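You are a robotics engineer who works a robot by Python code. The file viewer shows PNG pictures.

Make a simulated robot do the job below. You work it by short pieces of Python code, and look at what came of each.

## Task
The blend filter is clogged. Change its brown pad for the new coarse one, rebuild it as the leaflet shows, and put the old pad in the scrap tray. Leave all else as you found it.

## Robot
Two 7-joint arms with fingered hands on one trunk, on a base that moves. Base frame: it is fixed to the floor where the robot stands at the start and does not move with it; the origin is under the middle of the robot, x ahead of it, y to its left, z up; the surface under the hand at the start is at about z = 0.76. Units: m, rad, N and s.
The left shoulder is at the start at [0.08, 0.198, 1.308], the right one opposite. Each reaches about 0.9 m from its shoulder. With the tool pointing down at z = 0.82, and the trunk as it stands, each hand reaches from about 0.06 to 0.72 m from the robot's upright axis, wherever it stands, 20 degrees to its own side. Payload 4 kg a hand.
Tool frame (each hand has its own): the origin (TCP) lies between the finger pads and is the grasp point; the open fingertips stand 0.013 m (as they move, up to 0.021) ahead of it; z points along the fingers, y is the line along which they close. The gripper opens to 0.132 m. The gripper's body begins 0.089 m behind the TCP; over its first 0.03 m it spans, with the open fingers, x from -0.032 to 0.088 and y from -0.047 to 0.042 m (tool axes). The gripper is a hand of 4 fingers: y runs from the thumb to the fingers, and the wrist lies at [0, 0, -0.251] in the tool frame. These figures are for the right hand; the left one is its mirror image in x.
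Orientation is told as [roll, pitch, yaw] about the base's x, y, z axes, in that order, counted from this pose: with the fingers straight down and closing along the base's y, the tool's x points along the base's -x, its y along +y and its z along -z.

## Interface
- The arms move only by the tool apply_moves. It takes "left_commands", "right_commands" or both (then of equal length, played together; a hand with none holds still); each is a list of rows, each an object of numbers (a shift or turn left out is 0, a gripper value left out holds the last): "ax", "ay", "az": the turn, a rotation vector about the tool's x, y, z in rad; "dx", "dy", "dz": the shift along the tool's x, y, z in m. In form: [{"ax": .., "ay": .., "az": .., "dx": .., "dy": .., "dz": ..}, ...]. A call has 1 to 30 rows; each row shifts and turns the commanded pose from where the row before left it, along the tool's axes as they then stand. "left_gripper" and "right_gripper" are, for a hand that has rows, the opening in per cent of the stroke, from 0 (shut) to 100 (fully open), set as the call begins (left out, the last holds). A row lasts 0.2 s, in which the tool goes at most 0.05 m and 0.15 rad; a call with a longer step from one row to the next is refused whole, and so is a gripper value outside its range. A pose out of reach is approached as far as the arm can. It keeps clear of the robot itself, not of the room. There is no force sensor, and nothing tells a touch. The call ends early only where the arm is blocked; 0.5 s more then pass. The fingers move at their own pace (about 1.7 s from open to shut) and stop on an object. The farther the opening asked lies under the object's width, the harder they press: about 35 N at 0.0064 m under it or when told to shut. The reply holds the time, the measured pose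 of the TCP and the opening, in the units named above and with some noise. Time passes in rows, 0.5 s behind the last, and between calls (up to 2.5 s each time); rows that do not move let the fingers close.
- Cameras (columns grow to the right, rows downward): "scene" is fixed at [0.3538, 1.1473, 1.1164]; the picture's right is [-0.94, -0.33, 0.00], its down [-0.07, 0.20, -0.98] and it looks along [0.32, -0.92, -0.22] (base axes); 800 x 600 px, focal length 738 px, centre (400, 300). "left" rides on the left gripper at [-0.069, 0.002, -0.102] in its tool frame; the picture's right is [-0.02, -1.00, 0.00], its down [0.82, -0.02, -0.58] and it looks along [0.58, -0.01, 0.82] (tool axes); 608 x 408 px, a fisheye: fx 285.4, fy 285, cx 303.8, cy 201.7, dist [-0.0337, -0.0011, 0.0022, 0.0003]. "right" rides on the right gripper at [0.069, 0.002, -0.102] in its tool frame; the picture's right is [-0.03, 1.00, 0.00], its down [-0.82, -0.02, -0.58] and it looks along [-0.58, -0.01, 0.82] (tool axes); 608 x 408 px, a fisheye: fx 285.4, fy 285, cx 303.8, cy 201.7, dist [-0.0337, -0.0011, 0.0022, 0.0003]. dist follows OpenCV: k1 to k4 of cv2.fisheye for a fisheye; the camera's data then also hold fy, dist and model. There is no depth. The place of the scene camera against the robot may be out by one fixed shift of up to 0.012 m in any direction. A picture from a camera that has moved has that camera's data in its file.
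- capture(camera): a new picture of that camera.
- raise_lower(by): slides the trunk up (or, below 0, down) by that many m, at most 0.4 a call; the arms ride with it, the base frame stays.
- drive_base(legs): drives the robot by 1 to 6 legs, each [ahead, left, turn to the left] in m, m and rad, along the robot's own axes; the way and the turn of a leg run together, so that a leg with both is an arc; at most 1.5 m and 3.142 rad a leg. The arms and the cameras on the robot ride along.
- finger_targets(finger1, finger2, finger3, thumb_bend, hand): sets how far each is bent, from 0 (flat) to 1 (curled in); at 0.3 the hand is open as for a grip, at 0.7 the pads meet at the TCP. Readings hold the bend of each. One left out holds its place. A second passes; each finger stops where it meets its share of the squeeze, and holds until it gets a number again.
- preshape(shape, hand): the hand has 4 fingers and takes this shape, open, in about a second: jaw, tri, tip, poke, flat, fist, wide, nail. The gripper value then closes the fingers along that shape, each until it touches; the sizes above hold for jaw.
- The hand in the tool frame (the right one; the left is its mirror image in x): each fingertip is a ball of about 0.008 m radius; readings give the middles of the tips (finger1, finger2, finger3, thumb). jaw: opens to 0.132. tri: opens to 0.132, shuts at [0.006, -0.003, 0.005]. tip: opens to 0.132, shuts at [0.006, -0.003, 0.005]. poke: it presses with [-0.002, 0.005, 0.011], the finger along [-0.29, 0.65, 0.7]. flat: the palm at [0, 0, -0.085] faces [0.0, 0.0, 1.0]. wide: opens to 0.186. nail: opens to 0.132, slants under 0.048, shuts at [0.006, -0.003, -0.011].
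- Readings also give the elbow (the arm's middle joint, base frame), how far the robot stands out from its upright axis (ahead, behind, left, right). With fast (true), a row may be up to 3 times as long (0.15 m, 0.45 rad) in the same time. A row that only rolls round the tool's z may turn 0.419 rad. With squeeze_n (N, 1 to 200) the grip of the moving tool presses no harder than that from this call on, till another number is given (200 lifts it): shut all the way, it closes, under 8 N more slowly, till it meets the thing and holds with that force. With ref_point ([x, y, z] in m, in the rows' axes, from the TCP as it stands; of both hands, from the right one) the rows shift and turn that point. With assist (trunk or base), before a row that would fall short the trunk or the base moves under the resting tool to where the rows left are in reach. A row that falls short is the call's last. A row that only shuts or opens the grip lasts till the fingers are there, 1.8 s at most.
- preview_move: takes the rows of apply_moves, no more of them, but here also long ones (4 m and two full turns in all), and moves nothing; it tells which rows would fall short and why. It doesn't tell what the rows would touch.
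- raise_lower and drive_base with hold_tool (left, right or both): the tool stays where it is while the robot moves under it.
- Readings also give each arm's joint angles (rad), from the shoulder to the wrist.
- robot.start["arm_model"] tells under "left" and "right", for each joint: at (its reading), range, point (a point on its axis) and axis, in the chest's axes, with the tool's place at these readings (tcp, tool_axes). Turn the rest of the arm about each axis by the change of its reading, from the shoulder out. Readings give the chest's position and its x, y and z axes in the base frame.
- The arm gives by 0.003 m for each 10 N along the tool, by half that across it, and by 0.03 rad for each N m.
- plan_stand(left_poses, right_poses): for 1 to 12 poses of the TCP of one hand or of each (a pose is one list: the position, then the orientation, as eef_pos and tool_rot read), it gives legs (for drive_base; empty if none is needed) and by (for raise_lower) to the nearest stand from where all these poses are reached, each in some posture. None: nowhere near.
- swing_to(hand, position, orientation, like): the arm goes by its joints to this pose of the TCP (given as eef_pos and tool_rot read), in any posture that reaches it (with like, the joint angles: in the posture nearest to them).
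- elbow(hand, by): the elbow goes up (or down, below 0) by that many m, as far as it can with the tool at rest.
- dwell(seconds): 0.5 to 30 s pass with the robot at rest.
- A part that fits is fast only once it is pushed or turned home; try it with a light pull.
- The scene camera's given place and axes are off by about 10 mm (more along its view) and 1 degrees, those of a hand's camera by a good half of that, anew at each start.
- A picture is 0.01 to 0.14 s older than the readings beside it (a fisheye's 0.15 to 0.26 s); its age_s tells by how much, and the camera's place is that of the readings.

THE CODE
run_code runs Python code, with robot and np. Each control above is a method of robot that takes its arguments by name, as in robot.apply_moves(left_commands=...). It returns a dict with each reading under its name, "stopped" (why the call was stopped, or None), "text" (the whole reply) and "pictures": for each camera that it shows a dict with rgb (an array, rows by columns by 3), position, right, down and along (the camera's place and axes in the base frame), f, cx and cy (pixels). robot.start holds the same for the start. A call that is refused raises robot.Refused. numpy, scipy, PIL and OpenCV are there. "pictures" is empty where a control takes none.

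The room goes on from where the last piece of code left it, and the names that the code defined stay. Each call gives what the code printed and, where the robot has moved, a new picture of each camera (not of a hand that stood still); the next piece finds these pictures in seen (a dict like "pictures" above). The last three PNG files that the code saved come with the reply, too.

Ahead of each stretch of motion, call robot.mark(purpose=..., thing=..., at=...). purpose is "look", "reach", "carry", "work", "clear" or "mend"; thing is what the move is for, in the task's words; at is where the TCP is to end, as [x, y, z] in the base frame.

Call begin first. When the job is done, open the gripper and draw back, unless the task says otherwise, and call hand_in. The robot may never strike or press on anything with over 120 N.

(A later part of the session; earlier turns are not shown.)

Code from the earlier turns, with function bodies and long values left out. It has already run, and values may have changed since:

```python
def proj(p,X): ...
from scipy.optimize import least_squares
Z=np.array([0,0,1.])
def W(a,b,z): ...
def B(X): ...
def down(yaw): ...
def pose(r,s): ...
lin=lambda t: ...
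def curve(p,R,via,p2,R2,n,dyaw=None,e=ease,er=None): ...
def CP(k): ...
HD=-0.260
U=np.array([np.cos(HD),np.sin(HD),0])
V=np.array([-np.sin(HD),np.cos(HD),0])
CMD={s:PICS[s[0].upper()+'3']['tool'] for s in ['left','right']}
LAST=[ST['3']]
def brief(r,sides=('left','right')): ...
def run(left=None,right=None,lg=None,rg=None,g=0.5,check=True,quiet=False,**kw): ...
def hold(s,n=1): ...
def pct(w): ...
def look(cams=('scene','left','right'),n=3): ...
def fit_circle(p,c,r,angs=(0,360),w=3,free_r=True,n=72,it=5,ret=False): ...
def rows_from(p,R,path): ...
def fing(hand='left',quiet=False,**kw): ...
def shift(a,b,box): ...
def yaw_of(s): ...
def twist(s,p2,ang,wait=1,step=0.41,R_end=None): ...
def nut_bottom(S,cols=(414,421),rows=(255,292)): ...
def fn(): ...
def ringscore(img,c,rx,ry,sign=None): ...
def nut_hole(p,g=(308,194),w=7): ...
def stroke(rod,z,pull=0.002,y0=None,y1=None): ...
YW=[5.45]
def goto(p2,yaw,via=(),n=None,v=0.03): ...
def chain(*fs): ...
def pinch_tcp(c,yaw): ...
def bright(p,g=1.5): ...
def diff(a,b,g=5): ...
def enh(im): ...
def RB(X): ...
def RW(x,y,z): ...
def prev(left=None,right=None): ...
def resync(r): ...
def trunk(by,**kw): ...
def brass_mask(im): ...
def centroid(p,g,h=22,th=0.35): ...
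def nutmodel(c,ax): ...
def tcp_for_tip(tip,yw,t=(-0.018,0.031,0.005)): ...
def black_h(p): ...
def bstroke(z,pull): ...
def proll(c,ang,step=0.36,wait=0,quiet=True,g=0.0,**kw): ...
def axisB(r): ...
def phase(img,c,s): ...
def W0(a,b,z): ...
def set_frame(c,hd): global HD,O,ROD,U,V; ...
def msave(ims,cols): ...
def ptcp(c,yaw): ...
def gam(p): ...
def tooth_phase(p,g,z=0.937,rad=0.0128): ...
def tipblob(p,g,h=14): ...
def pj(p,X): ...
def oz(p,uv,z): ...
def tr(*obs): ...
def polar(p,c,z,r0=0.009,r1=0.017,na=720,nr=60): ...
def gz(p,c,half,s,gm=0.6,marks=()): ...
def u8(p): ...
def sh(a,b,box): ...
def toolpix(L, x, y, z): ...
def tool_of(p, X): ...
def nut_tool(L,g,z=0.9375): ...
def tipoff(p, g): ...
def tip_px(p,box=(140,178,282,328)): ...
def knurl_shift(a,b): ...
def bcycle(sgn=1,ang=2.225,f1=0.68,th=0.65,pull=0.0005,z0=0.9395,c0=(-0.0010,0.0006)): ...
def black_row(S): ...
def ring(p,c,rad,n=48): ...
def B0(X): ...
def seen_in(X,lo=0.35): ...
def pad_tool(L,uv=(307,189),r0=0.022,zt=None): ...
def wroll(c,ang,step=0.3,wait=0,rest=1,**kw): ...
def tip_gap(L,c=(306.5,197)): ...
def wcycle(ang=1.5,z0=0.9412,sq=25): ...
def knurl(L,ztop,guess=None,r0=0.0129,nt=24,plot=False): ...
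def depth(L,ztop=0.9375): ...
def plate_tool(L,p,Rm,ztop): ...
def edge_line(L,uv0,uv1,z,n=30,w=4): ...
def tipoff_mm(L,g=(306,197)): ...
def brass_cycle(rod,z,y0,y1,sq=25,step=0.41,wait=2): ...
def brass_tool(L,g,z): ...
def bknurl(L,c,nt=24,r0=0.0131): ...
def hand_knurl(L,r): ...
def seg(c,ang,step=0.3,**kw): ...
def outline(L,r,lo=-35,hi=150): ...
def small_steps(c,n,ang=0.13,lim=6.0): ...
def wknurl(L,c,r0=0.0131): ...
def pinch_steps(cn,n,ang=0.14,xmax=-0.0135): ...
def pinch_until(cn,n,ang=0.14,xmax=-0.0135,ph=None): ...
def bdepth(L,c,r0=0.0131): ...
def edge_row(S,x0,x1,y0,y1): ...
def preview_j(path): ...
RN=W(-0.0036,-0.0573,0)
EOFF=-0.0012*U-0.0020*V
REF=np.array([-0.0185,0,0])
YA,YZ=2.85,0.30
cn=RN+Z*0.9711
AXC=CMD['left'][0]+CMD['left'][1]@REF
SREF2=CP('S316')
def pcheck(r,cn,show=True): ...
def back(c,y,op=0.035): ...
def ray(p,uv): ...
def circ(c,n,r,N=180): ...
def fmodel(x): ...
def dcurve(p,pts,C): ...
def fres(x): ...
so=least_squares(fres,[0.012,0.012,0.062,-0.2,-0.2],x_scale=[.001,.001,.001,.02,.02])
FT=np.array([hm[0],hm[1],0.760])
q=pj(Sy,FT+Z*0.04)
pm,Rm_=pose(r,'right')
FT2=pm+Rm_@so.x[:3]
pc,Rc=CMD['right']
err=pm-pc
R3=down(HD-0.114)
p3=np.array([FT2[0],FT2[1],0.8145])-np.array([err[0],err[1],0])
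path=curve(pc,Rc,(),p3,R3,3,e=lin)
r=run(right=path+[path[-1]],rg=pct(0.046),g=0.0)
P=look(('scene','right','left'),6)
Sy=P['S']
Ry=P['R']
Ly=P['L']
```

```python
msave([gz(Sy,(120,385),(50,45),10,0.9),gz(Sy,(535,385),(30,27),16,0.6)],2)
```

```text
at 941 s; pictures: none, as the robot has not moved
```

View /workdir/runs/start0/p233.png

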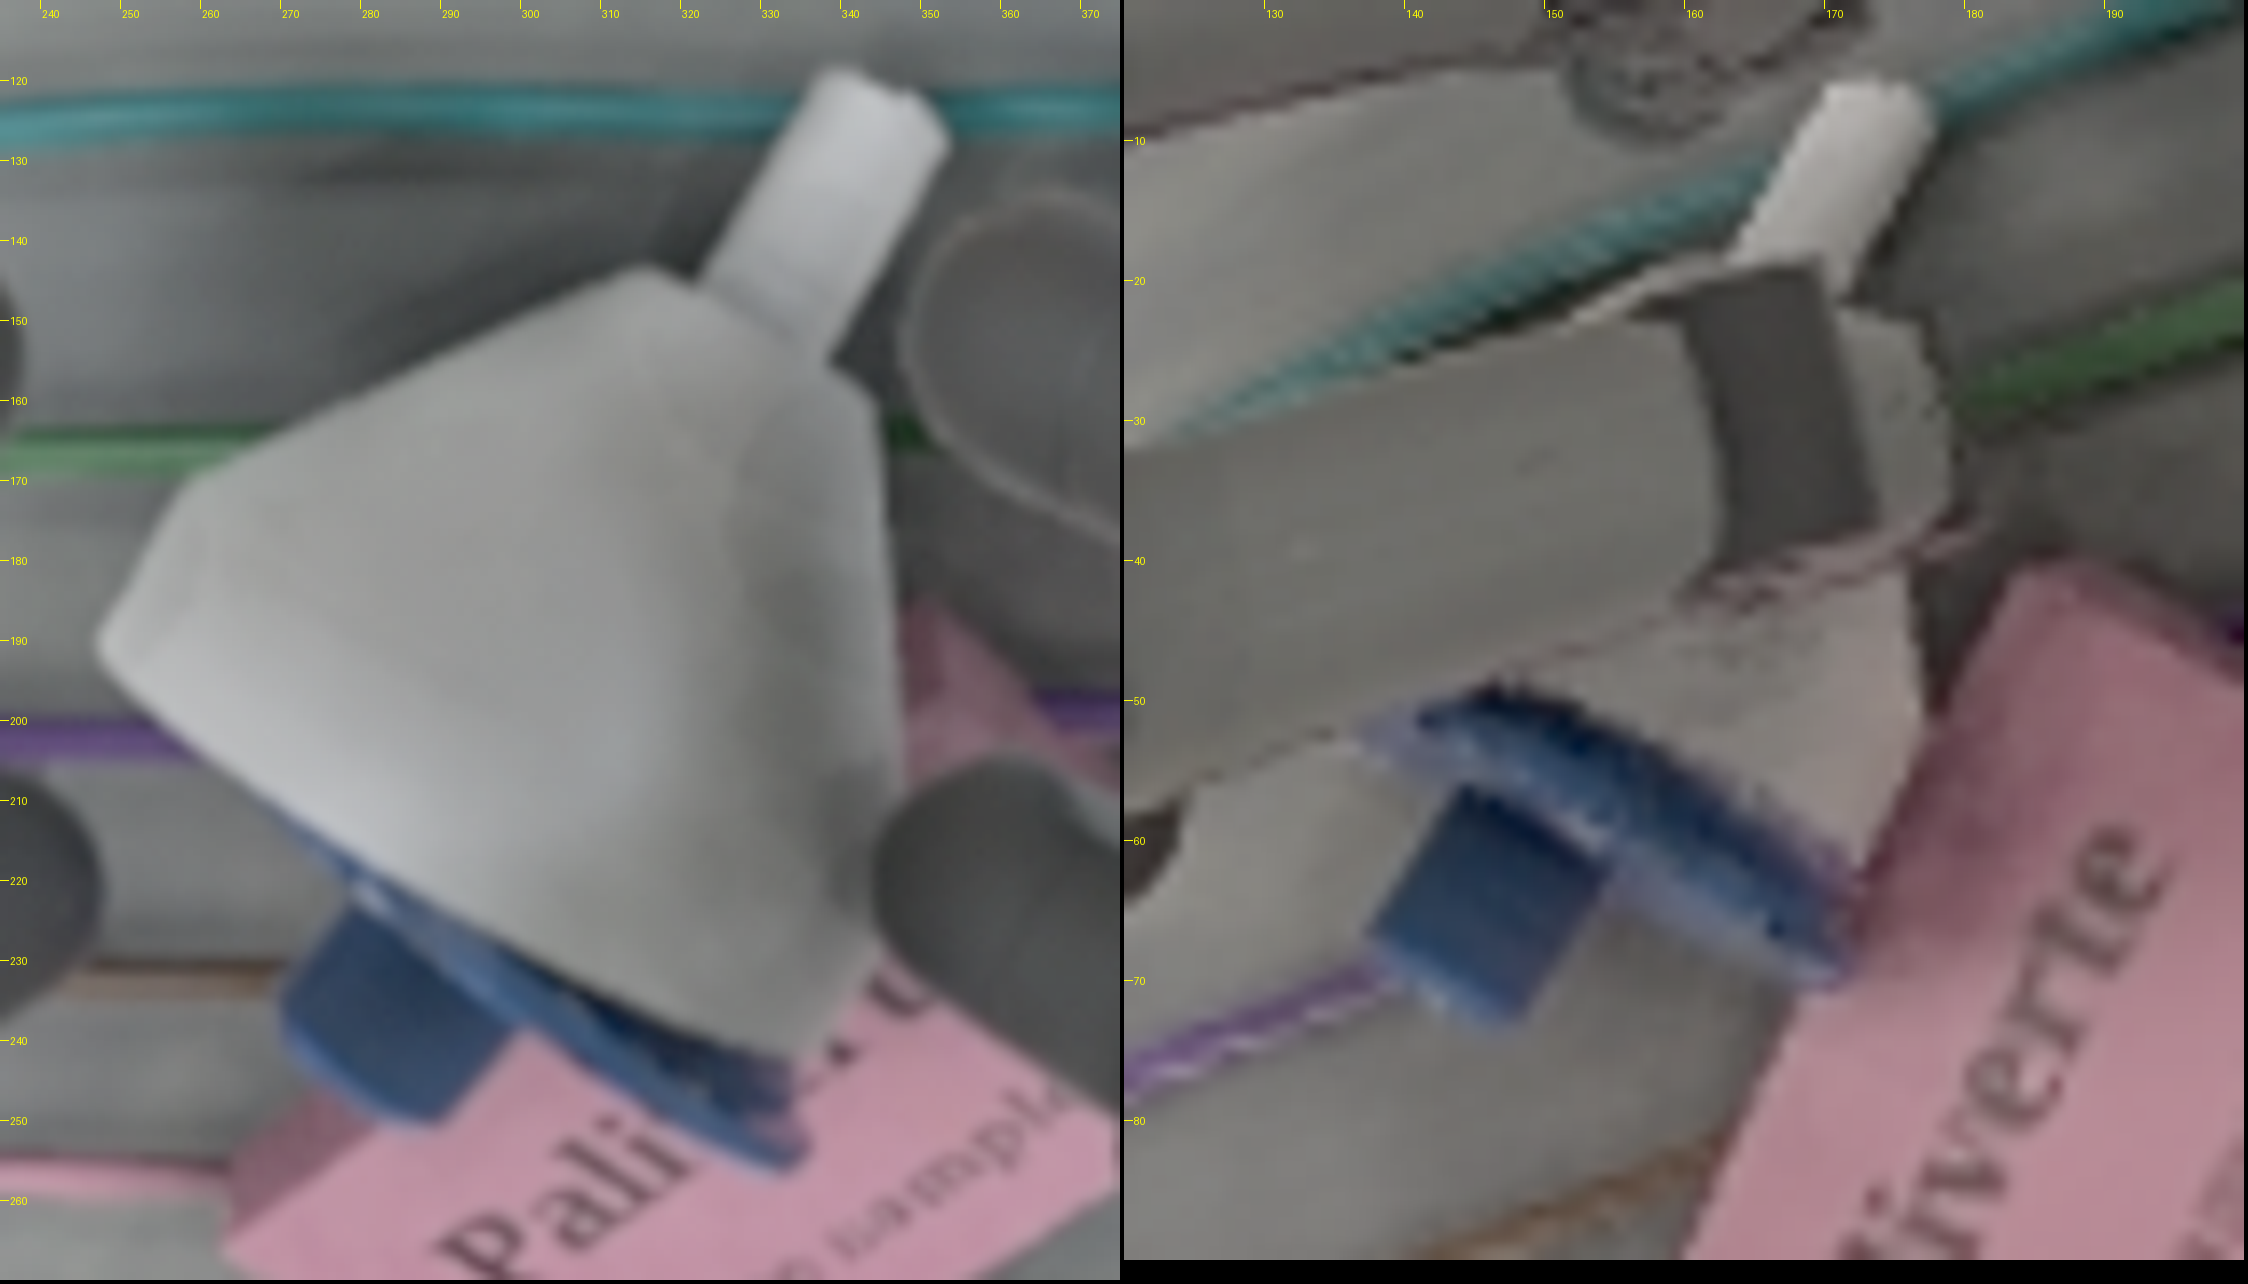

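View /workdir/runs/start0/p234.png

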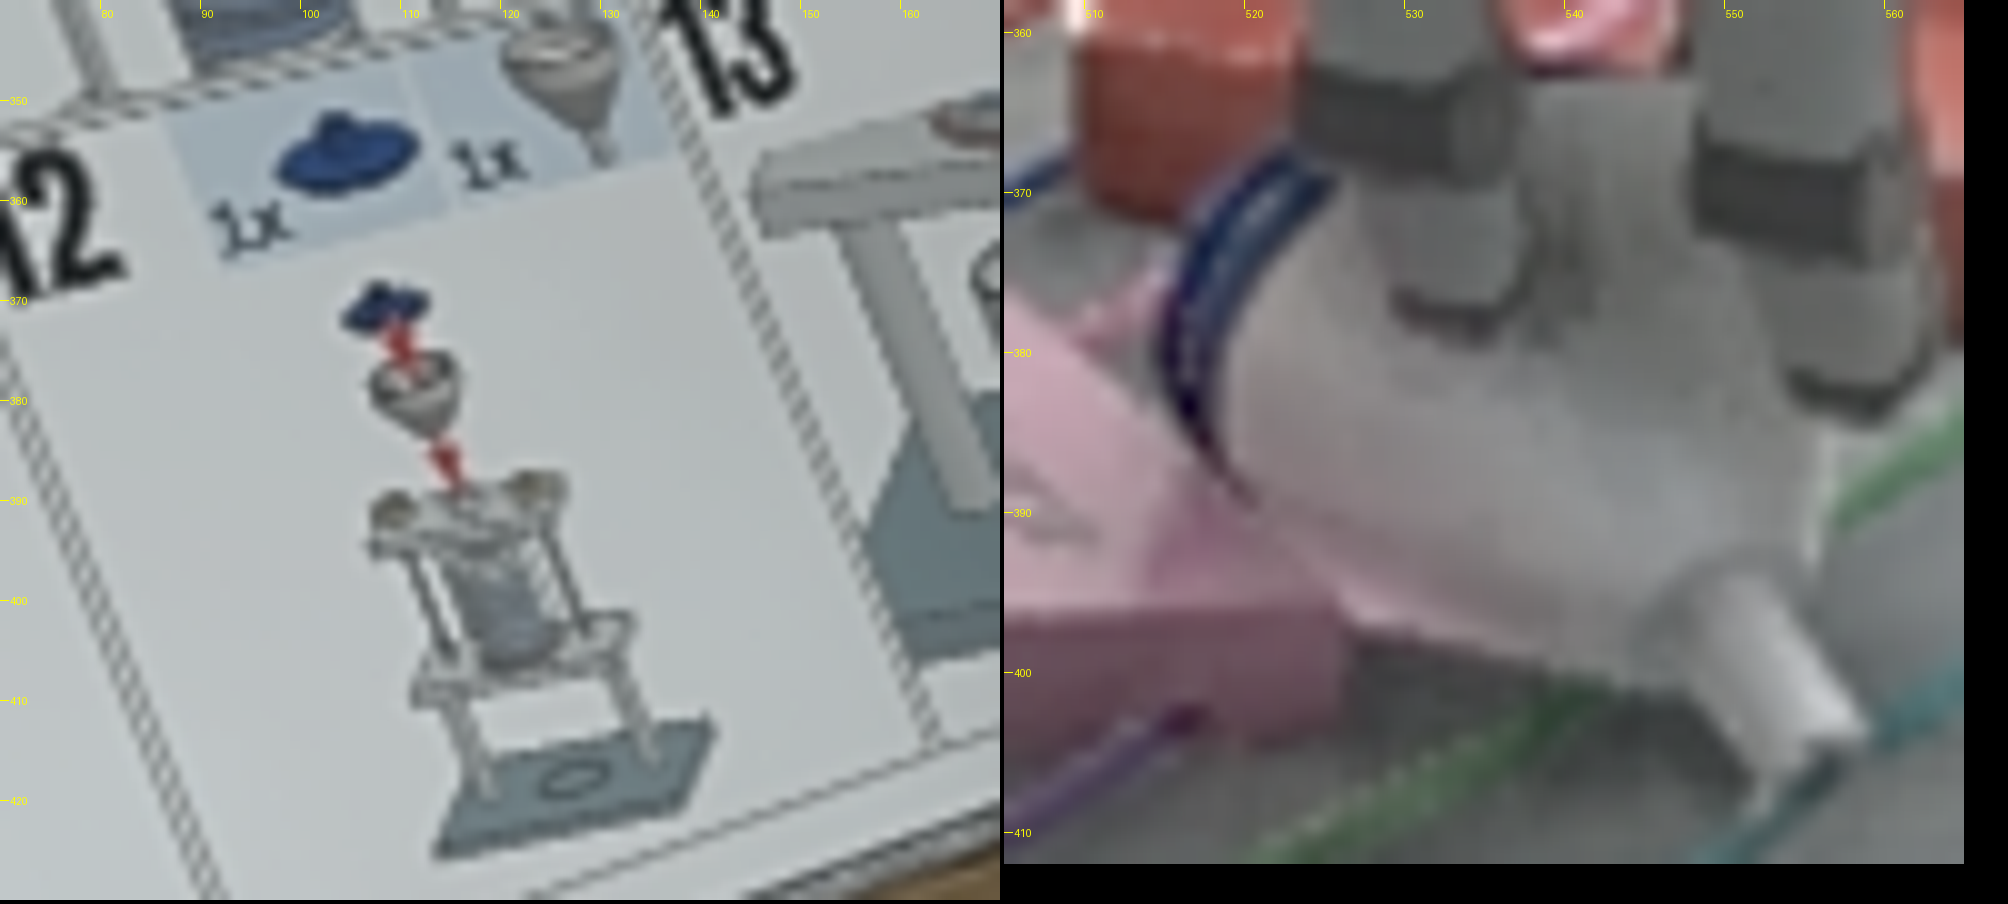

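```python
import cv2
from scipy.spatial import ConvexHull
def circ(c,n,r,N=180):
    a=np.array([0,1,0.0]) if abs(n[1])<0.9 else np.array([1.0,0,0])
    e1=np.cross(n,a); e1/=np.linalg.norm(e1); e2=np.cross(n,e1); t=np.linspace(0,2*np.pi,N)[:,None]
    return c+r*(np.cos(t)*e1+np.sin(t)*e2)
def hull_d(p,base,n,prof,pts):
    Q=np.vstack([proj(p,circ(base+n*h,n,r,90)) for h,r in prof]); H=ConvexHull(Q)
    return (np.array(pts,float)@H.equations[:,:2].T+H.equations[:,2]).max(1)
def hull_pts(p,base,n,prof):
    Q=np.vstack([proj(p,circ(base+n*h,n,r,48)) for h,r in prof]); return Q[ConvexHull(Q).vertices]
def nvec(az,el): return np.cos(el)*(np.cos(az)*U+np.sin(az)*V)+np.sin(el)*Z
FG=dict(rs=0.005,hs=0.0205,rc=0.0105,hc=0.0465,rb=0.028,hb=0.060)
def fparts(g): return [(0,g['rs']),(g['hs'],g['rs'])],[(g['hs'],g['rc']),(g['hc'],g['rb']),(g['hb'],g['rb'])]
def fres2(x):
    g=dict(FG); g.update(rs=x[5],hs=x[6],rc=x[7],hc=x[8],rb=x[9],hb=x[10]); stem,body=fparts(g)
    b=W(*x[:3]); n=nvec(x[3],x[4]); e=[]
    e+=list(hull_d(Ry,b,n,stem,[(338.5,118.8),(353,126),(347,121.5),(330,131),(324,142),(347,140),(340,152)]))
    e+=list(hull_d(Ry,b,n,body,[(315,143.2),(343.5,158.5),(300,149.5),(280,159),(262,168),(253,179),(247,190),(255,199),(270,211),(290,223),(310,234),(325,240),(334,242),(340,235),(345.5,175),(347.5,200)]))
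    e+=list(hull_d(Sy,b,n,stem,[(558.7,403.8),(555,398.5),(549,404),(552,409)]))
    e+=list(hull_d(Sy,b,n,body,[(518.6,381),(521,374),(525,369),(540,363),(527,396),(540,399.6),(555.7,388)]))
    e+=list(0.5*hull_d(Ly,b,n,stem,[(173,5.6),(177.5,9),(166,13.5),(174,16)]))
    e+=list(0.5*hull_d(Ly,b,n,body,[(177.2,51),(176,42),(173,62)]))
    e+=list((np.array(x[5:])-np.array(list(FG.values())))/0.002)
    return np.array(e)
so2=least_squares(fres2,[-0.125,-0.18,0.765,-0.5,0.45]+list(FG.values()),x_scale=[.001]*3+[.02]*2+[.001]*6); print(so2.x.round(4),so2.fun.round(1))
FB=W(*so2.x[:3]); FN=nvec(*so2.x[3:5]); FG2=dict(zip(FG,so2.x[5:]))
LG=[(0,0.028),(0.002,0.028)],[(0.002,0.007),(0.017,0.007)]
def lres(x):
    b=W(*x[:3]); n=nvec(x[3],x[4]); disc=[(0,0.028),(0.002,0.028)]; knob=[(0.002,x[5]),(x[6],x[5])]; e=[]
    e+=list(hull_d(Ry,b,n,disc,[(333,256.3),(336.3,253),(320,250.5),(305,241),(272,214)]))
    e+=list(hull_d(Ry,b,n,knob,[(270,236),(274,229),(278,246),(288,250.7),(296,244)]))
    e+=list(hull_d(Sy,b,n,disc,[(514.5,380),(516,374),(521,367.5)]))
    e+=list(0.5*hull_d(Ly,b,n,disc,[(171,70.8),(136.5,52.5),(160,67.3),(172.5,69)]))
    e+=list(0.5*hull_d(Ly,b,n,knob,[(137.3,66.5),(141,60),(147,73.5),(152,67),(142,71)]))
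    e+=[(x[5]-0.007)/0.001,(x[6]-0.017)/0.002]
    return np.array(e)
b0=B(FB+FN*0.062); so3=least_squares(lres,list(b0)+list(so2.x[3:5])+[0.007,0.017],x_scale=[.001]*3+[.02]*2+[.001]*2); print(so3.x.round(4),so3.fun.round(1))
LB=W(*so3.x[:3]); LN=nvec(*so3.x[3:5])
print('rim centre',B(FB+FN*FG2['hb']).round(4),'lid',B(LB).round(4),'rel along',(LB-FB)@FN-FG2['hb'],'angle',np.degrees(np.arccos(LN@FN)))
def overlay(p,FB,FN,LB=None,LN=None):
    m=[]
    for pr_ in fparts(FG2): m+=list(hull_pts(p,FB,FN,pr_))
    if LB is not None:
        for pr_ in LG: m+=list(hull_pts(p,LB,LN,pr_))
    return m
msave([gz(Ry,(305,190),(70,80),5,0.6,marks=overlay(Ry,FB,FN,LB,LN)),gz(Sy,(535,385),(35,40),10,0.6,marks=overlay(Sy,FB,FN,LB,LN))],2)
for nm,uv in dict(c1=(490,397.5),c2=(526,394.5),c3=(504,376),c4=(471.5,377)).items(): print(nm,B(oz(CP('S316'),uv,0.773)).round(3))
for uv in [(185,40),(227,62),(189,129),(152,108)]: print(B(oz(Ly,uv,0.773)).round(3))
```

```text
[-0.1261 -0.1679  0.7644 -0.7268  0.4696  0.0053  0.0191  0.0099  0.0467  0.0285  0.0597] [-0.4  0.1  0.   0.3 -0.2 -0.1 -0.2 -0.3  0.6  0.   0.1 -0.2  0.3  0.1 -0.6  0.3  0.   0.4 -0.2 -0.7 -0.4  0.   0.4  0.3  0.1  0.3  0.5  0.   0.8  1.3 -0.1
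 -0.1 -0.4 -0.9  0.4 -0.4  0.4 -0.7  0.1 -0.1  0.2  0.2 -0.7 -0.3  0.1  0.2 -0.1]
[-0.0827 -0.201   0.7926 -0.8826  0.4414  0.0073  0.0159] [-0.   0.1 -0.1  0.3 -0.1 -0.6  0.2  0.6 -0.6  0.2  0.1 -0.2 -0.1  0.2 -0.2  0.5  0.2  0.3  0.4  0.5 -0.2  0.6  0.3 -0.6]
rim centre [-0.0863 -0.2033  0.7914] lid [-0.0827 -0.201   0.7926] rel along 0.001593864556692061 angle 8.177216671121032
c1 [-0.041 -0.134  0.773]
c2 [-0.082 -0.172  0.773]
c3 [-0.026 -0.238  0.773]
c4 [ 0.016 -0.208  0.773]
[-0.084 -0.166  0.773]
[-0.042 -0.131  0.773]
[ 0.014 -0.204  0.773]
[-0.028 -0.238  0.773]
at 941 s; pictures: p1.5761877691210113.png
```

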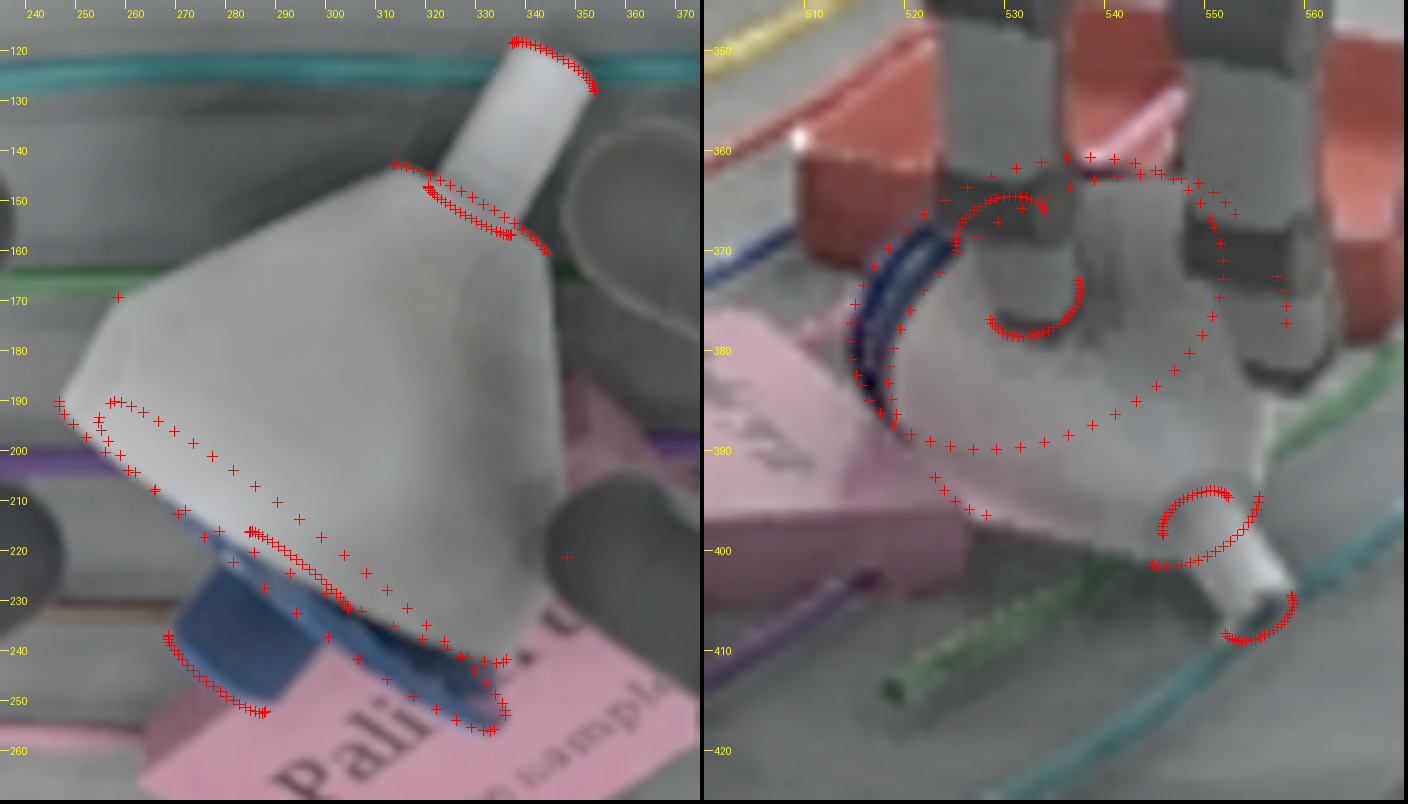

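```python
FAX=np.array(nvec(*so2.x[3:5])); FN=[236]
def fdist(X,b=None,n=None):
    b=FB if b is None else b; n=FAX if n is None else n
    d=np.array(X)-b; h=d@n; rr=np.linalg.norm(d-h*n); g=FG2
    poly=np.array([(0,0),(0,g['rs']),(g['hs'],g['rs']),(g['hs'],g['rc']),(g['hc'],g['rb']),(g['hb']+0.004,g['rb']),(g['hb']+0.004,0)],np.float32)
    return -cv2.pointPolygonTest(poly*1000,(float(h*1000),float(rr*1000)),True)/1000,h,rr
pm,Rm_=pose(LAST[0],'right')
for t in LAST[0]['right_fingertips']: print(np.round(fdist(pm+Rm_@np.array(t)),4))
```

```text
[0.0271 0.0169 0.0411]
[0.0077 0.0434 0.0355]
[0.0119 0.0754 0.0307]
[0.0266 0.0484 0.0551]
at 941 s; pictures: none, as the robot has not moved
```

```python
def fgrip(b,n,sgn,h=0.037):
    zt=-Z+n*(n@Z); zt/=np.linalg.norm(zt); xt=sgn*n; R=np.stack([xt,np.cross(zt,xt),zt],1)
    return b+n*h-zt*0.005,R
def sgrip(tipX,az,sgn,h=0.037):
    zt=np.cos(az)*U+np.sin(az)*V; xt=sgn*Z; R=np.stack([xt,np.cross(zt,xt),zt],1)
    return tipX+Z*h-zt*0.005,R
SKT=W(-0.002,-0.0095,0.972)
pc,Rc=CMD['right']
for sgn in (-1,1):
    pg,Rg=fgrip(FB,FAX,sgn)
    pre=pg-Rg[:,2]*0.07
    for az in (-0.7,-0.3,0.0,0.4):
        ps,Rs_=sgrip(SKT+Z*0.01,az,sgn)
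        pu,Ru=sgrip(FB+Z*0.10,so2.x[3],sgn)
        seq=[(pc+Z*0.04,Rc),(pre,Rg),(pg,Rg),(pre,Rg),(pu,Ru),(W(-0.08,-0.1,1.03),Rs_),(ps,Rs_)]
        rows=rows_from(pc,Rc,seq)
        try: pv=robot.preview_move(right_commands=rows); print(sgn,az,pv['text'][:420].replace('\n',' | '))
        except Exception as e: print(sgn,az,e)
```

```text
-1 -0.7 every row is in reach | right fingertips at the last pose, as now bent (base frame): [[0.633, 0.299, 1.0], [0.633, 0.299, 1.036], [0.586, 0.257, 1.036], [0.586, 0.257, 1.0]]
-1 -0.3 every row is in reach | right fingertips at the last pose, as now bent (base frame): [[0.623, 0.307, 1.0], [0.622, 0.307, 1.036], [0.595, 0.25, 1.036], [0.596, 0.25, 1.0]]
-1 0.0 right hand would fall short: row 6, 7 (row 6: joint 7 at its end (1 is at the shoulder); short by 0.054 m and 0.262 rad; another posture of the arm reaches the last pose; with assist the robot looks for a place from which the rows are in reach) | right fingertips at the last pose, as now bent (base frame): [[0.613, 0.31, 1.0], [0.613, 0.31, 1.036], [0.604, 0.247, 1.036], [0.604, 0.247, 1.0]]
-1 0.4 right hand would fall short: row 6, 7 (row 6: joint 7 at its end (1 is at the shoulder); short by 0.114 m and 0.855 rad; another posture of the arm reaches the last pose; with assist the robot looks for a place from which the rows are in reach) | right fingertips at the last pose, as now bent (base frame): [[0.601, 0.309, 1.0], [0.601, 0.309, 1.036], [0.617, 0.248, 1.036], [0.617, 0.248, 1.0]]
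1 -0.7 every row is in reach | right fingertips at the last pose, as now bent (base frame): [[0.585, 0.257, 1.036], [0.585, 0.257, 1.0], [0.632, 0.299, 1.0], [0.632, 0.299, 1.036]]
1 -0.3 every row is in reach | right fingertips at the last pose, as now bent (base frame): [[0.595, 0.249, 1.036], [0.595, 0.249, 1.0], [0.622, 0.306, 1.0], [0.622, 0.306, 1.036]]
1 0.0 every row is in reach | right fingertips at the last pose, as now bent (base frame): [[0.604, 0.246, 1.036], [0.604, 0.246, 1.0], [0.613, 0.309, 1.0], [0.613, 0.309, 1.036]]
1 0.4 every row is in reach | right fingertips at the last pose, as now bent (base frame): [[0.617, 0.247, 1.036], [0.617, 0.247, 1.0], [0.601, 0.308, 1.0], [0.601, 0.308, 1.036]]
at 941 s; pictures: scene
```

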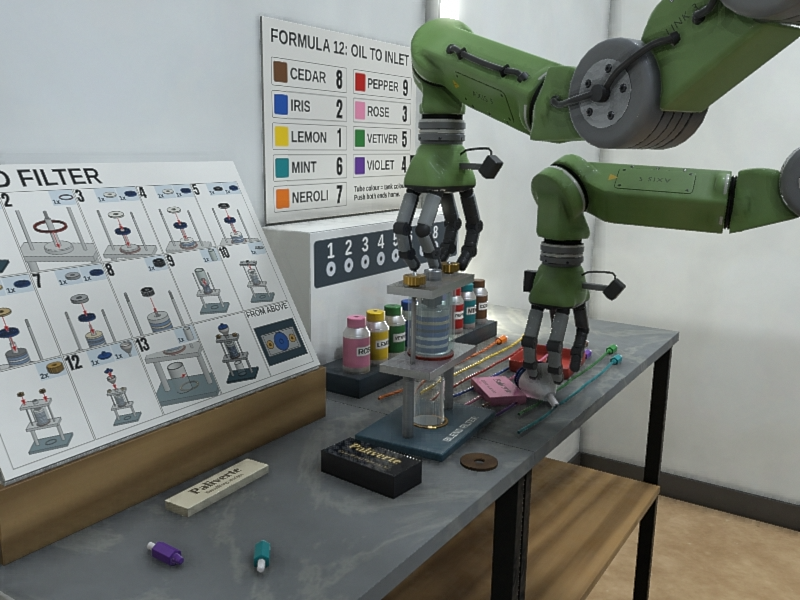

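```python
pc,Rc=CMD['right']; p2=pc+Z*0.06
robot.mark(purpose="clear", thing="funnel", at=[float(v) for v in p2])
path=curve(pc,Rc,(),p2,Rc,4)
r=run(right=[(pc,Rc)]+path+[path[-1]],rg=pct(0.072),g=0.0)
P=look(('scene','right','left'),4); Sz=P['S']; Rz=P['R']; Lz=P['L']
q=pj(Rz,FB+FAX*0.04)
msave([gz(Rz,(int(q[0]),int(q[1])),(70,70),5,0.6,marks=overlay(Rz,FB,FAX,LB,LN)),gz(Sz,(535,385),(35,35),10,0.6,marks=overlay(Sz,FB,FAX,LB,LN))],2)
print(wknurl(Lz,cn),axisB(r))
```

```text
t 943.0 stopped None
right B [-0.1146 -0.1967  0.8731] err [-0.0001  0.0016 -0.0014] tilt [ 0.002 -0.001] yaw -0.116 roterr [ 0.002 -0.001 -0.002] w 0.0708 j [-0.133, -0.08, 0.161, 1.719, 2.332, 2.253, 0.918]
   tips [[0.018, 0.0432, 0.005], [-0.0177, 0.0434, 0.005], [-0.0178, -0.0431, 0.0045], [0.0176, -0.044, 0.0048]] [0.49, 0.49, 0.49, 0.49]
look 328
([0.0, 0.13, 0.86, 0.13], array([-0.0189, -0.0006,  0.0023])) [-0.0035 -0.0585  0.9736]
at 943 s; pictures: scene, right, p237.png
```

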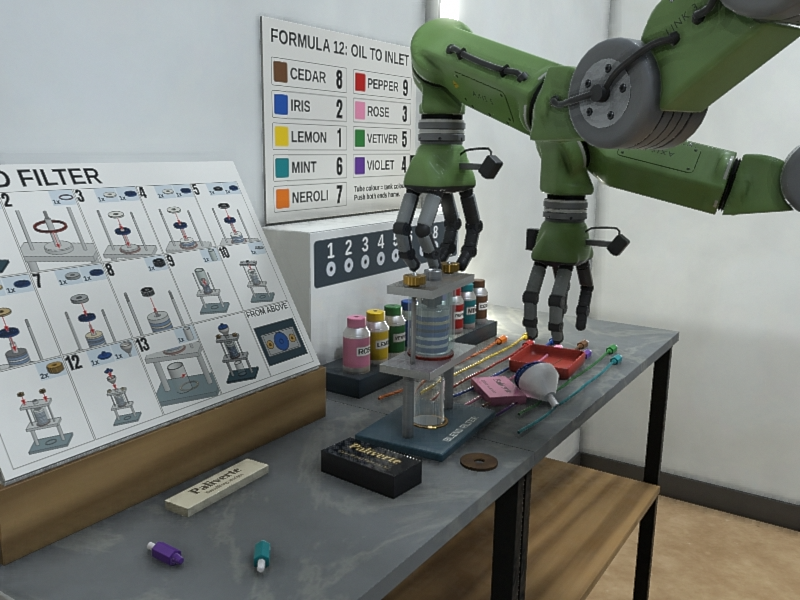

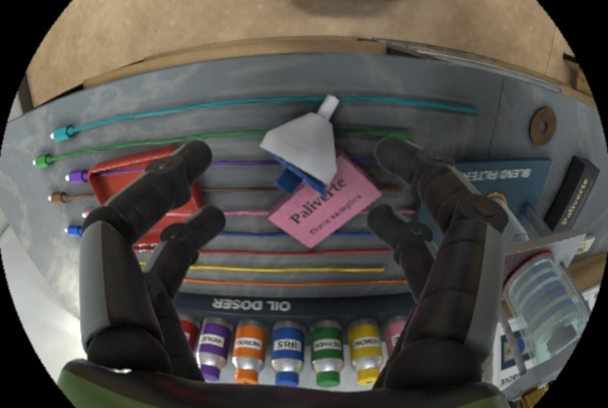

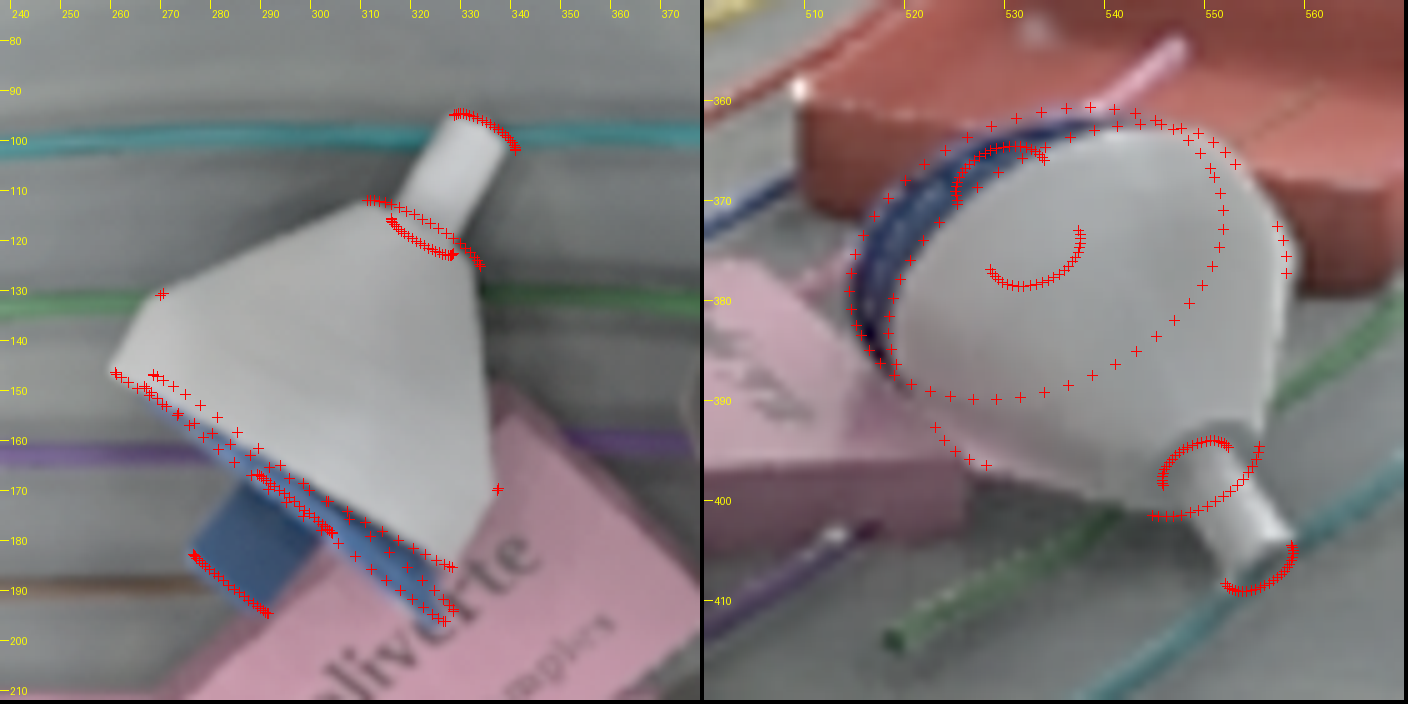

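```python
def pstroke(cn,AX,segs,sq=25,close=True,tol=0.22):
    ims=[]
    if close:
        p,R=CMD['left']; p=AX-R@REF
        r=run(left=[(p,R)]*4,lg=pct(0.011),squeeze_n=sq,g=0.0,quiet=True)
    else: r=LAST[0]
    L0,S_,st,t_,k=pcheck(r,cn); ims.append(gz(L0,(306,160),(60,50),4,0.7)); ph=(k[0],k[2])
    for a in segs:
        r=proll(AX,-a,step=0.148)
        L1,S_,st,t_,k=pcheck(r,cn); ims.append(gz(L1,(306,160),(60,50),4,0.7))
        lag=[round(((k[j]-ph[i])+a/0.2618+0.5)%1-0.5,2) for i,j in ((0,0),(1,2))]; ph=(k[0],k[2]); print('   lag in teeth',lag)
        if np.abs(st).max()>0.2 or not(-0.0225<t_[0]<-0.0145) or min(abs(lag[0]),abs(lag[1]))>tol: print('stop'); break
    return ims
robot.mark(purpose="work", thing="second brass nut", at=[float(v) for v in ptcp(RN+Z*0.972,YZ)])
cn=RN+Z*0.9707
ims=pstroke(cn,AXC,[0.916,0.916,0.655])
msave(ims,4)
```

```text
look 329
944.1 yaw 2.85 knurl [0.89, 0.27, 0.87, 0.16] tool [-0.0189 -0.0007  0.0003] stand [ 0.01 -0.02] axis [-0.0026 -0.0585  0.9713] tips [-0.0177, 0.017, 0.0035] [-0.0192, -0.0178, 0.004] j [0.426, 0.895] edge 274.23
look 330
945.9 yaw 1.93 knurl [0.56, 0.22, 0.49, 0.16] tool [-0.0186 -0.0001  0.001 ] stand [ 0.   -0.01] axis [-0.0039 -0.058   0.9723] tips [-0.0177, 0.017, 0.0035] [-0.0184, -0.0168, 0.0032] j [0.548, 0.037] edge 273.72
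   lag in teeth [0.17, 0.12]
look 331
947.8 yaw 1.02 knurl [0.02, 0.19, 0.11, 0.15] tool [-0.0194  0.0002 -0.0005] stand [ 0.01 -0.02] axis [-0.0038 -0.0593  0.9702] tips [-0.0178, 0.015, 0.0042] [-0.0194, -0.0147, 0.0035] j [0.712, -0.859] edge 274.11
   lag in teeth [-0.04, 0.12]
look 332
949.4 yaw 0.36 knurl [0.49, 0.21, 0.38, 0.06] tool [-0.0184  0.      0.0009] stand [ 0.01 -0.02] axis [-0.003  -0.0588  0.9719] tips [-0.0178, 0.015, 0.0042] [-0.0191, -0.0151, 0.0046] j [0.838, -1.506] edge 274.2
   lag in teeth [-0.03, -0.23]
at 949 s; pictures: scene, left, p238.png
```

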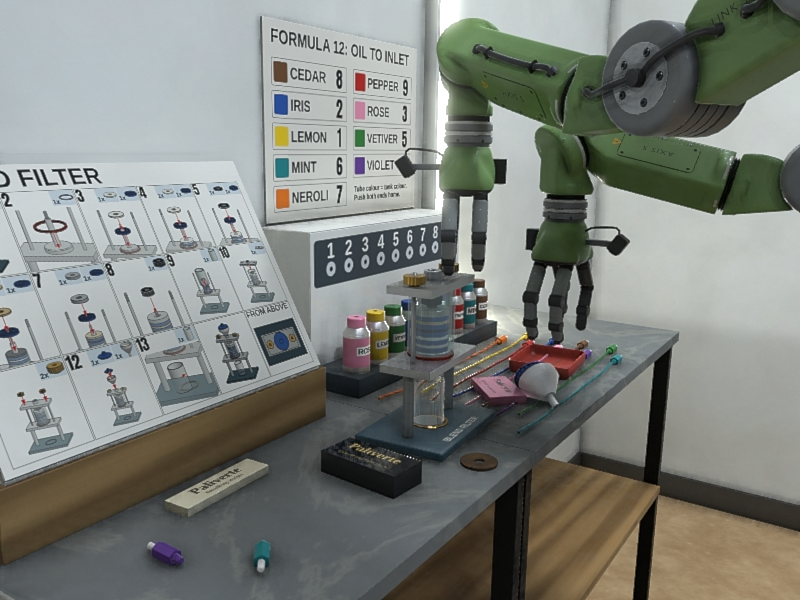

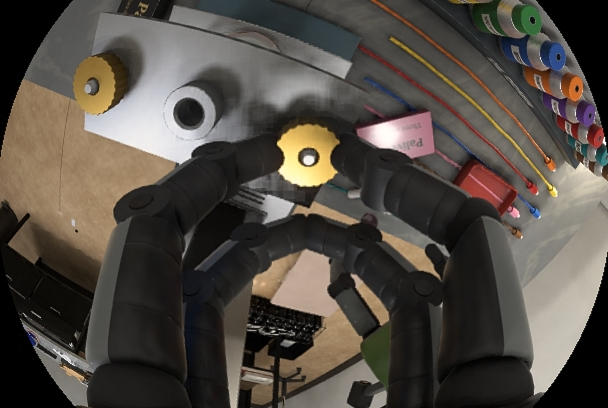

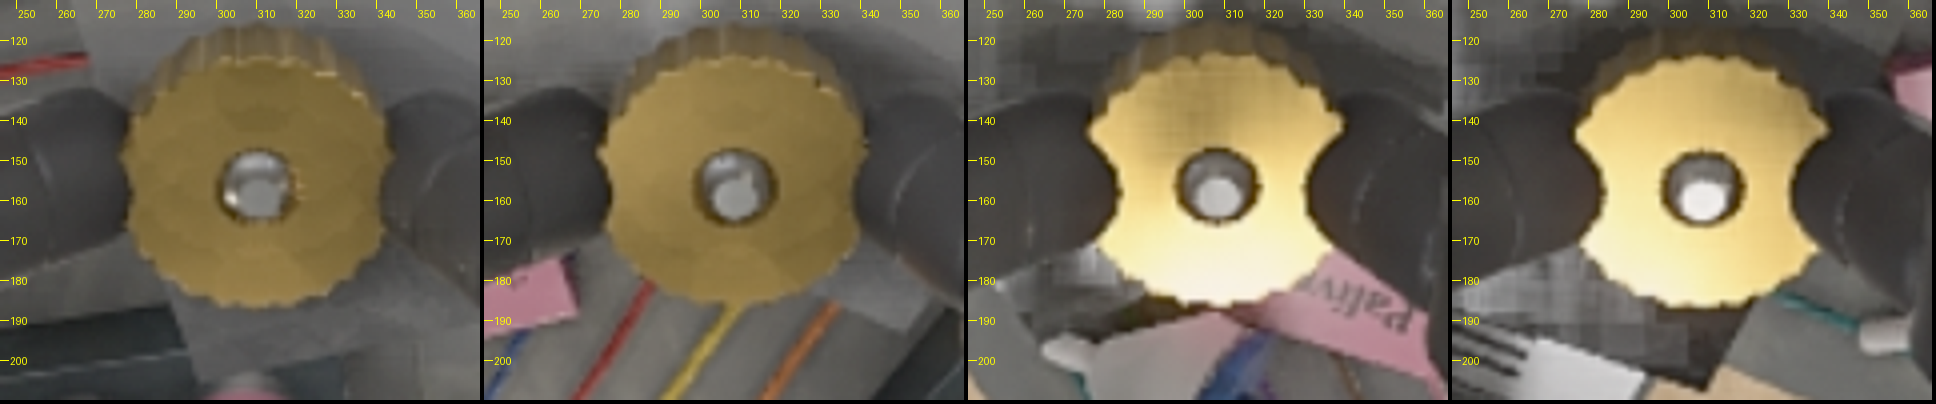

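```python
r=back(AXC+Z*0.0003,YA)
L0,S_,st,t_,k=pcheck(r,cn); print(tipoff_mm(L0,(307,158)))
cn=RN+Z*0.9704
ims=pstroke(cn,AXC,[0.655,0.655,0.655,0.393])
msave(ims,5)
```

```text
look 333
954.3 yaw 2.85 knurl [0.31, 0.13, 0.56, 0.16] tool [-0.0183  0.0003  0.002 ] stand [ 0.01 -0.02] axis [-0.0034 -0.0574  0.9731] tips [-0.0177, 0.0261, 0.0059] [-0.0194, -0.025, 0.005] j [0.415, 0.888] edge 274.41
(array([307.8, 155.5]), 3.16)
look 334
955.6 yaw 2.85 knurl [0.38, 0.27, 0.37, 0.14] tool [-0.0182  0.0004  0.0014] stand [ 0.01 -0.02] axis [-0.0029 -0.0579  0.9721] tips [-0.0176, 0.0174, 0.005] [-0.0189, -0.0168, 0.0039] j [0.414, 0.888] edge 274.39
look 335
957.1 yaw 2.19 knurl [0.64, 0.21, 0.8, 0.11] tool [-0.0256 -0.0027  0.0018] stand [ 2.21 -0.39] axis [-0.0031 -0.0637  0.9723] tips [-0.0182, 0.0169, 0.0053] [-0.0184, -0.0116, 0.0025] j [0.492, 0.288] edge 274.04
   lag in teeth [-0.24, -0.07]
stop
at 957 s; pictures: scene, left
```

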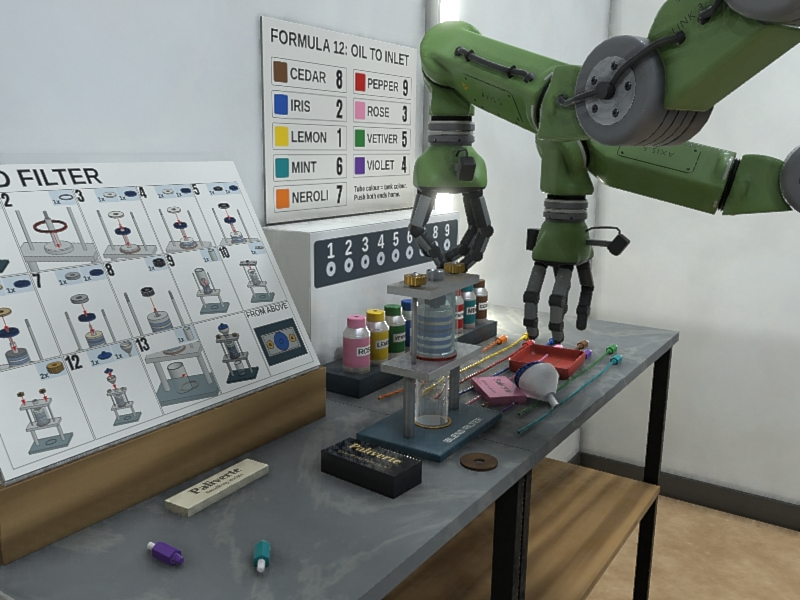

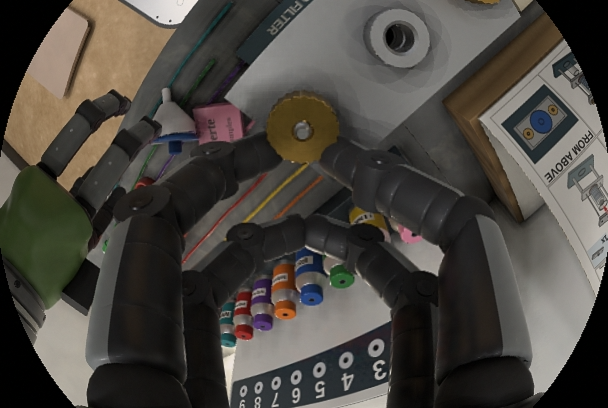

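```python
brief(LAST[0],['left'])
r=run(left=hold('left',3),lg=pct(0.040),g=0.0)
P=look(('scene','left'),6); L=P['L']; S=P['S']
print(sh(SREF2,S,(375,355,470,445)),sh(CP('S0'),S,(375,355,470,445)),edge_row(S,461,471,269,279))
t,rs=brass_tool(L,(304,145),0.9703); print(t.round(4),B(rs[0]).round(4),rs[1:])
msave([gz(L,(330,120),(110,88),4,0.6),gz(S,(435,275),(55,44),8,0.7)],2)
```

```text
t 957.1 stopped None
left B [ 0.0078 -0.0787  0.9724] err [ 0.0008 -0.0041  0.001 ] tilt [0.004 0.005] yaw 2.198 roterr [-0.006  0.001  0.003] w 0.0163 j [-0.449, 0.302, 0.492, 1.072, 2.264, 2.363, 0.288]
   tips [[-0.0182, 0.0169, 0.0053], [0.0185, 0.0065, -0.0009], [0.0181, -0.0039, -0.0011], [-0.0184, -0.0116, 0.0025]] [0.65, 0.73, 0.73, 0.66]
t 958.8 stopped None
left B [ 0.0081 -0.0715  0.9726] err [0.0011 0.0031 0.0012] tilt [-0.005 -0.004] yaw 2.197 roterr [ 0.006 -0.003  0.001] w 0.041 j [-0.449, 0.3, 0.496, 1.066, 2.248, 2.368, 0.279]
   tips [[-0.0181, 0.0283, 0.0054], [0.0176, 0.0268, 0.0051], [0.018, -0.027, 0.0051], [-0.0182, -0.0278, 0.0055]] [0.58, 0.59, 0.58, 0.58]
look 336
[ 2.36 -0.46] [-0.7  -0.37] 271.11390013495276
[-0.0225  0.0031  0.0018] [-0.0069 -0.0551  0.9703] (np.float64(0.012856317871427131), 0.6601121444480242)
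at 959 s; pictures: scene, left, p240.png
```

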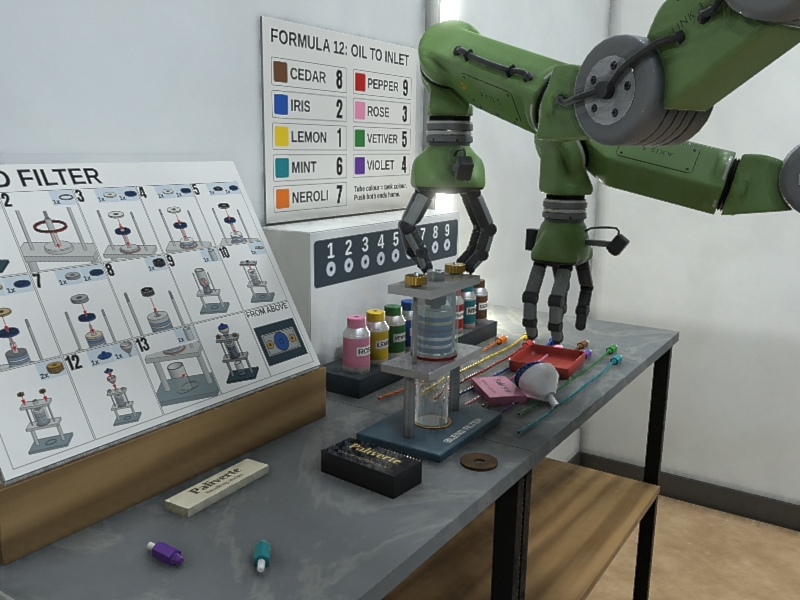

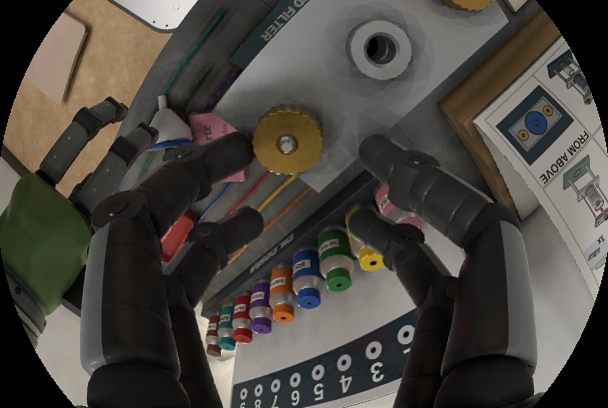

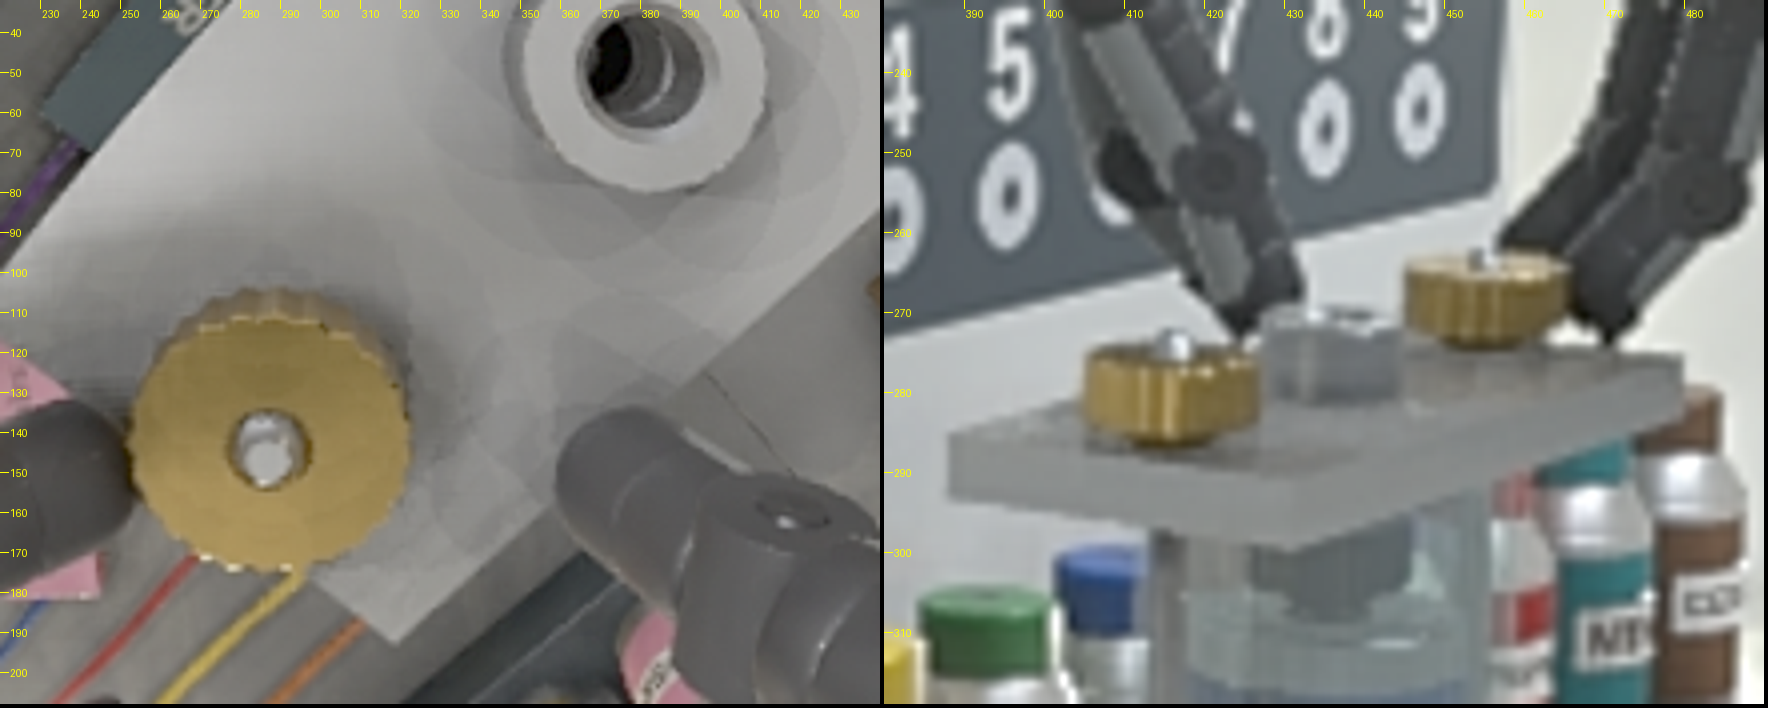

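```python
cS=fit_circle(L,oz(L,(381,48),0.972),0.011,w=4); cR=fit_circle(L,oz(L,(287,144),0.9703),0.013,w=4); print(B(cS[0]).round(4),cS[1:],B(cR[0]).round(4),cR[1:])
d_=cS[0]-cR[0]; d_[2]=0; d_/=np.linalg.norm(d_); LN_=cS[0]+d_*0.0485; LN_[2]=0; print(B(LN_))
YL=4.2
tgt=ptcp(LN_+EOFF+Z*0.999,YL); p0=CMD['left'][0]
robot.mark(purpose="reach", thing="first brass nut", at=[float(v) for v in ptcp(LN_+Z*0.972,YL)])
pa=goto(p0+Z*0.024+0.003*CMD['left'][1][:,1],YW[0],n=2); sv=CMD['left']; CMD['left']=pa[-1]
pb=goto(tgt,YL,via=[(p0+tgt)/2*np.array([1,1,0])+Z*1.003]); CMD['left']=sv
r=run(left=pa+pb+[pb[-1]]*2,lg=pct(0.040),g=0.0)
P=look(('scene','left'),10); L=P['L']; S=P['S']
print(axisB(r),sh(CP('S0'),S,(375,355,470,445)))
msave([gz(S,(436,275),(45,22),20,0.7),gz(CP('S0'),(436,275),(45,22),20,0.7)],1)
```

```text
[-0.0073 -0.0083  0.972 ] (np.float64(0.010726627035301053), 0.16579215639936246) [-0.0116 -0.0574  0.9703] (np.float64(0.013188166816346472), 0.4511660567520087)
[-0.0031411   0.03998061  0.        ]
t 962.7 stopped None
left B [0.0071 0.0574 0.999 ] err [ 0.0024  0.0033 -0.    ] tilt [-0.001 -0.003] yaw -2.083 roterr [-0.002  0.003 -0.   ] w 0.041 j [-0.195, 0.063, 0.7, 1.246, 2.011, 2.684, 1.784]
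   tips [[-0.0181, 0.0283, 0.0054], [0.0176, 0.0268, 0.0051], [0.0188, -0.0276, 0.0052], [-0.0182, -0.0278, 0.0055]] [0.58, 0.58, 0.58, 0.58]
look 337
[-0.002   0.0413  0.9991] [-0.71 -0.35]
at 963 s; pictures: scene, left, p241.png
```

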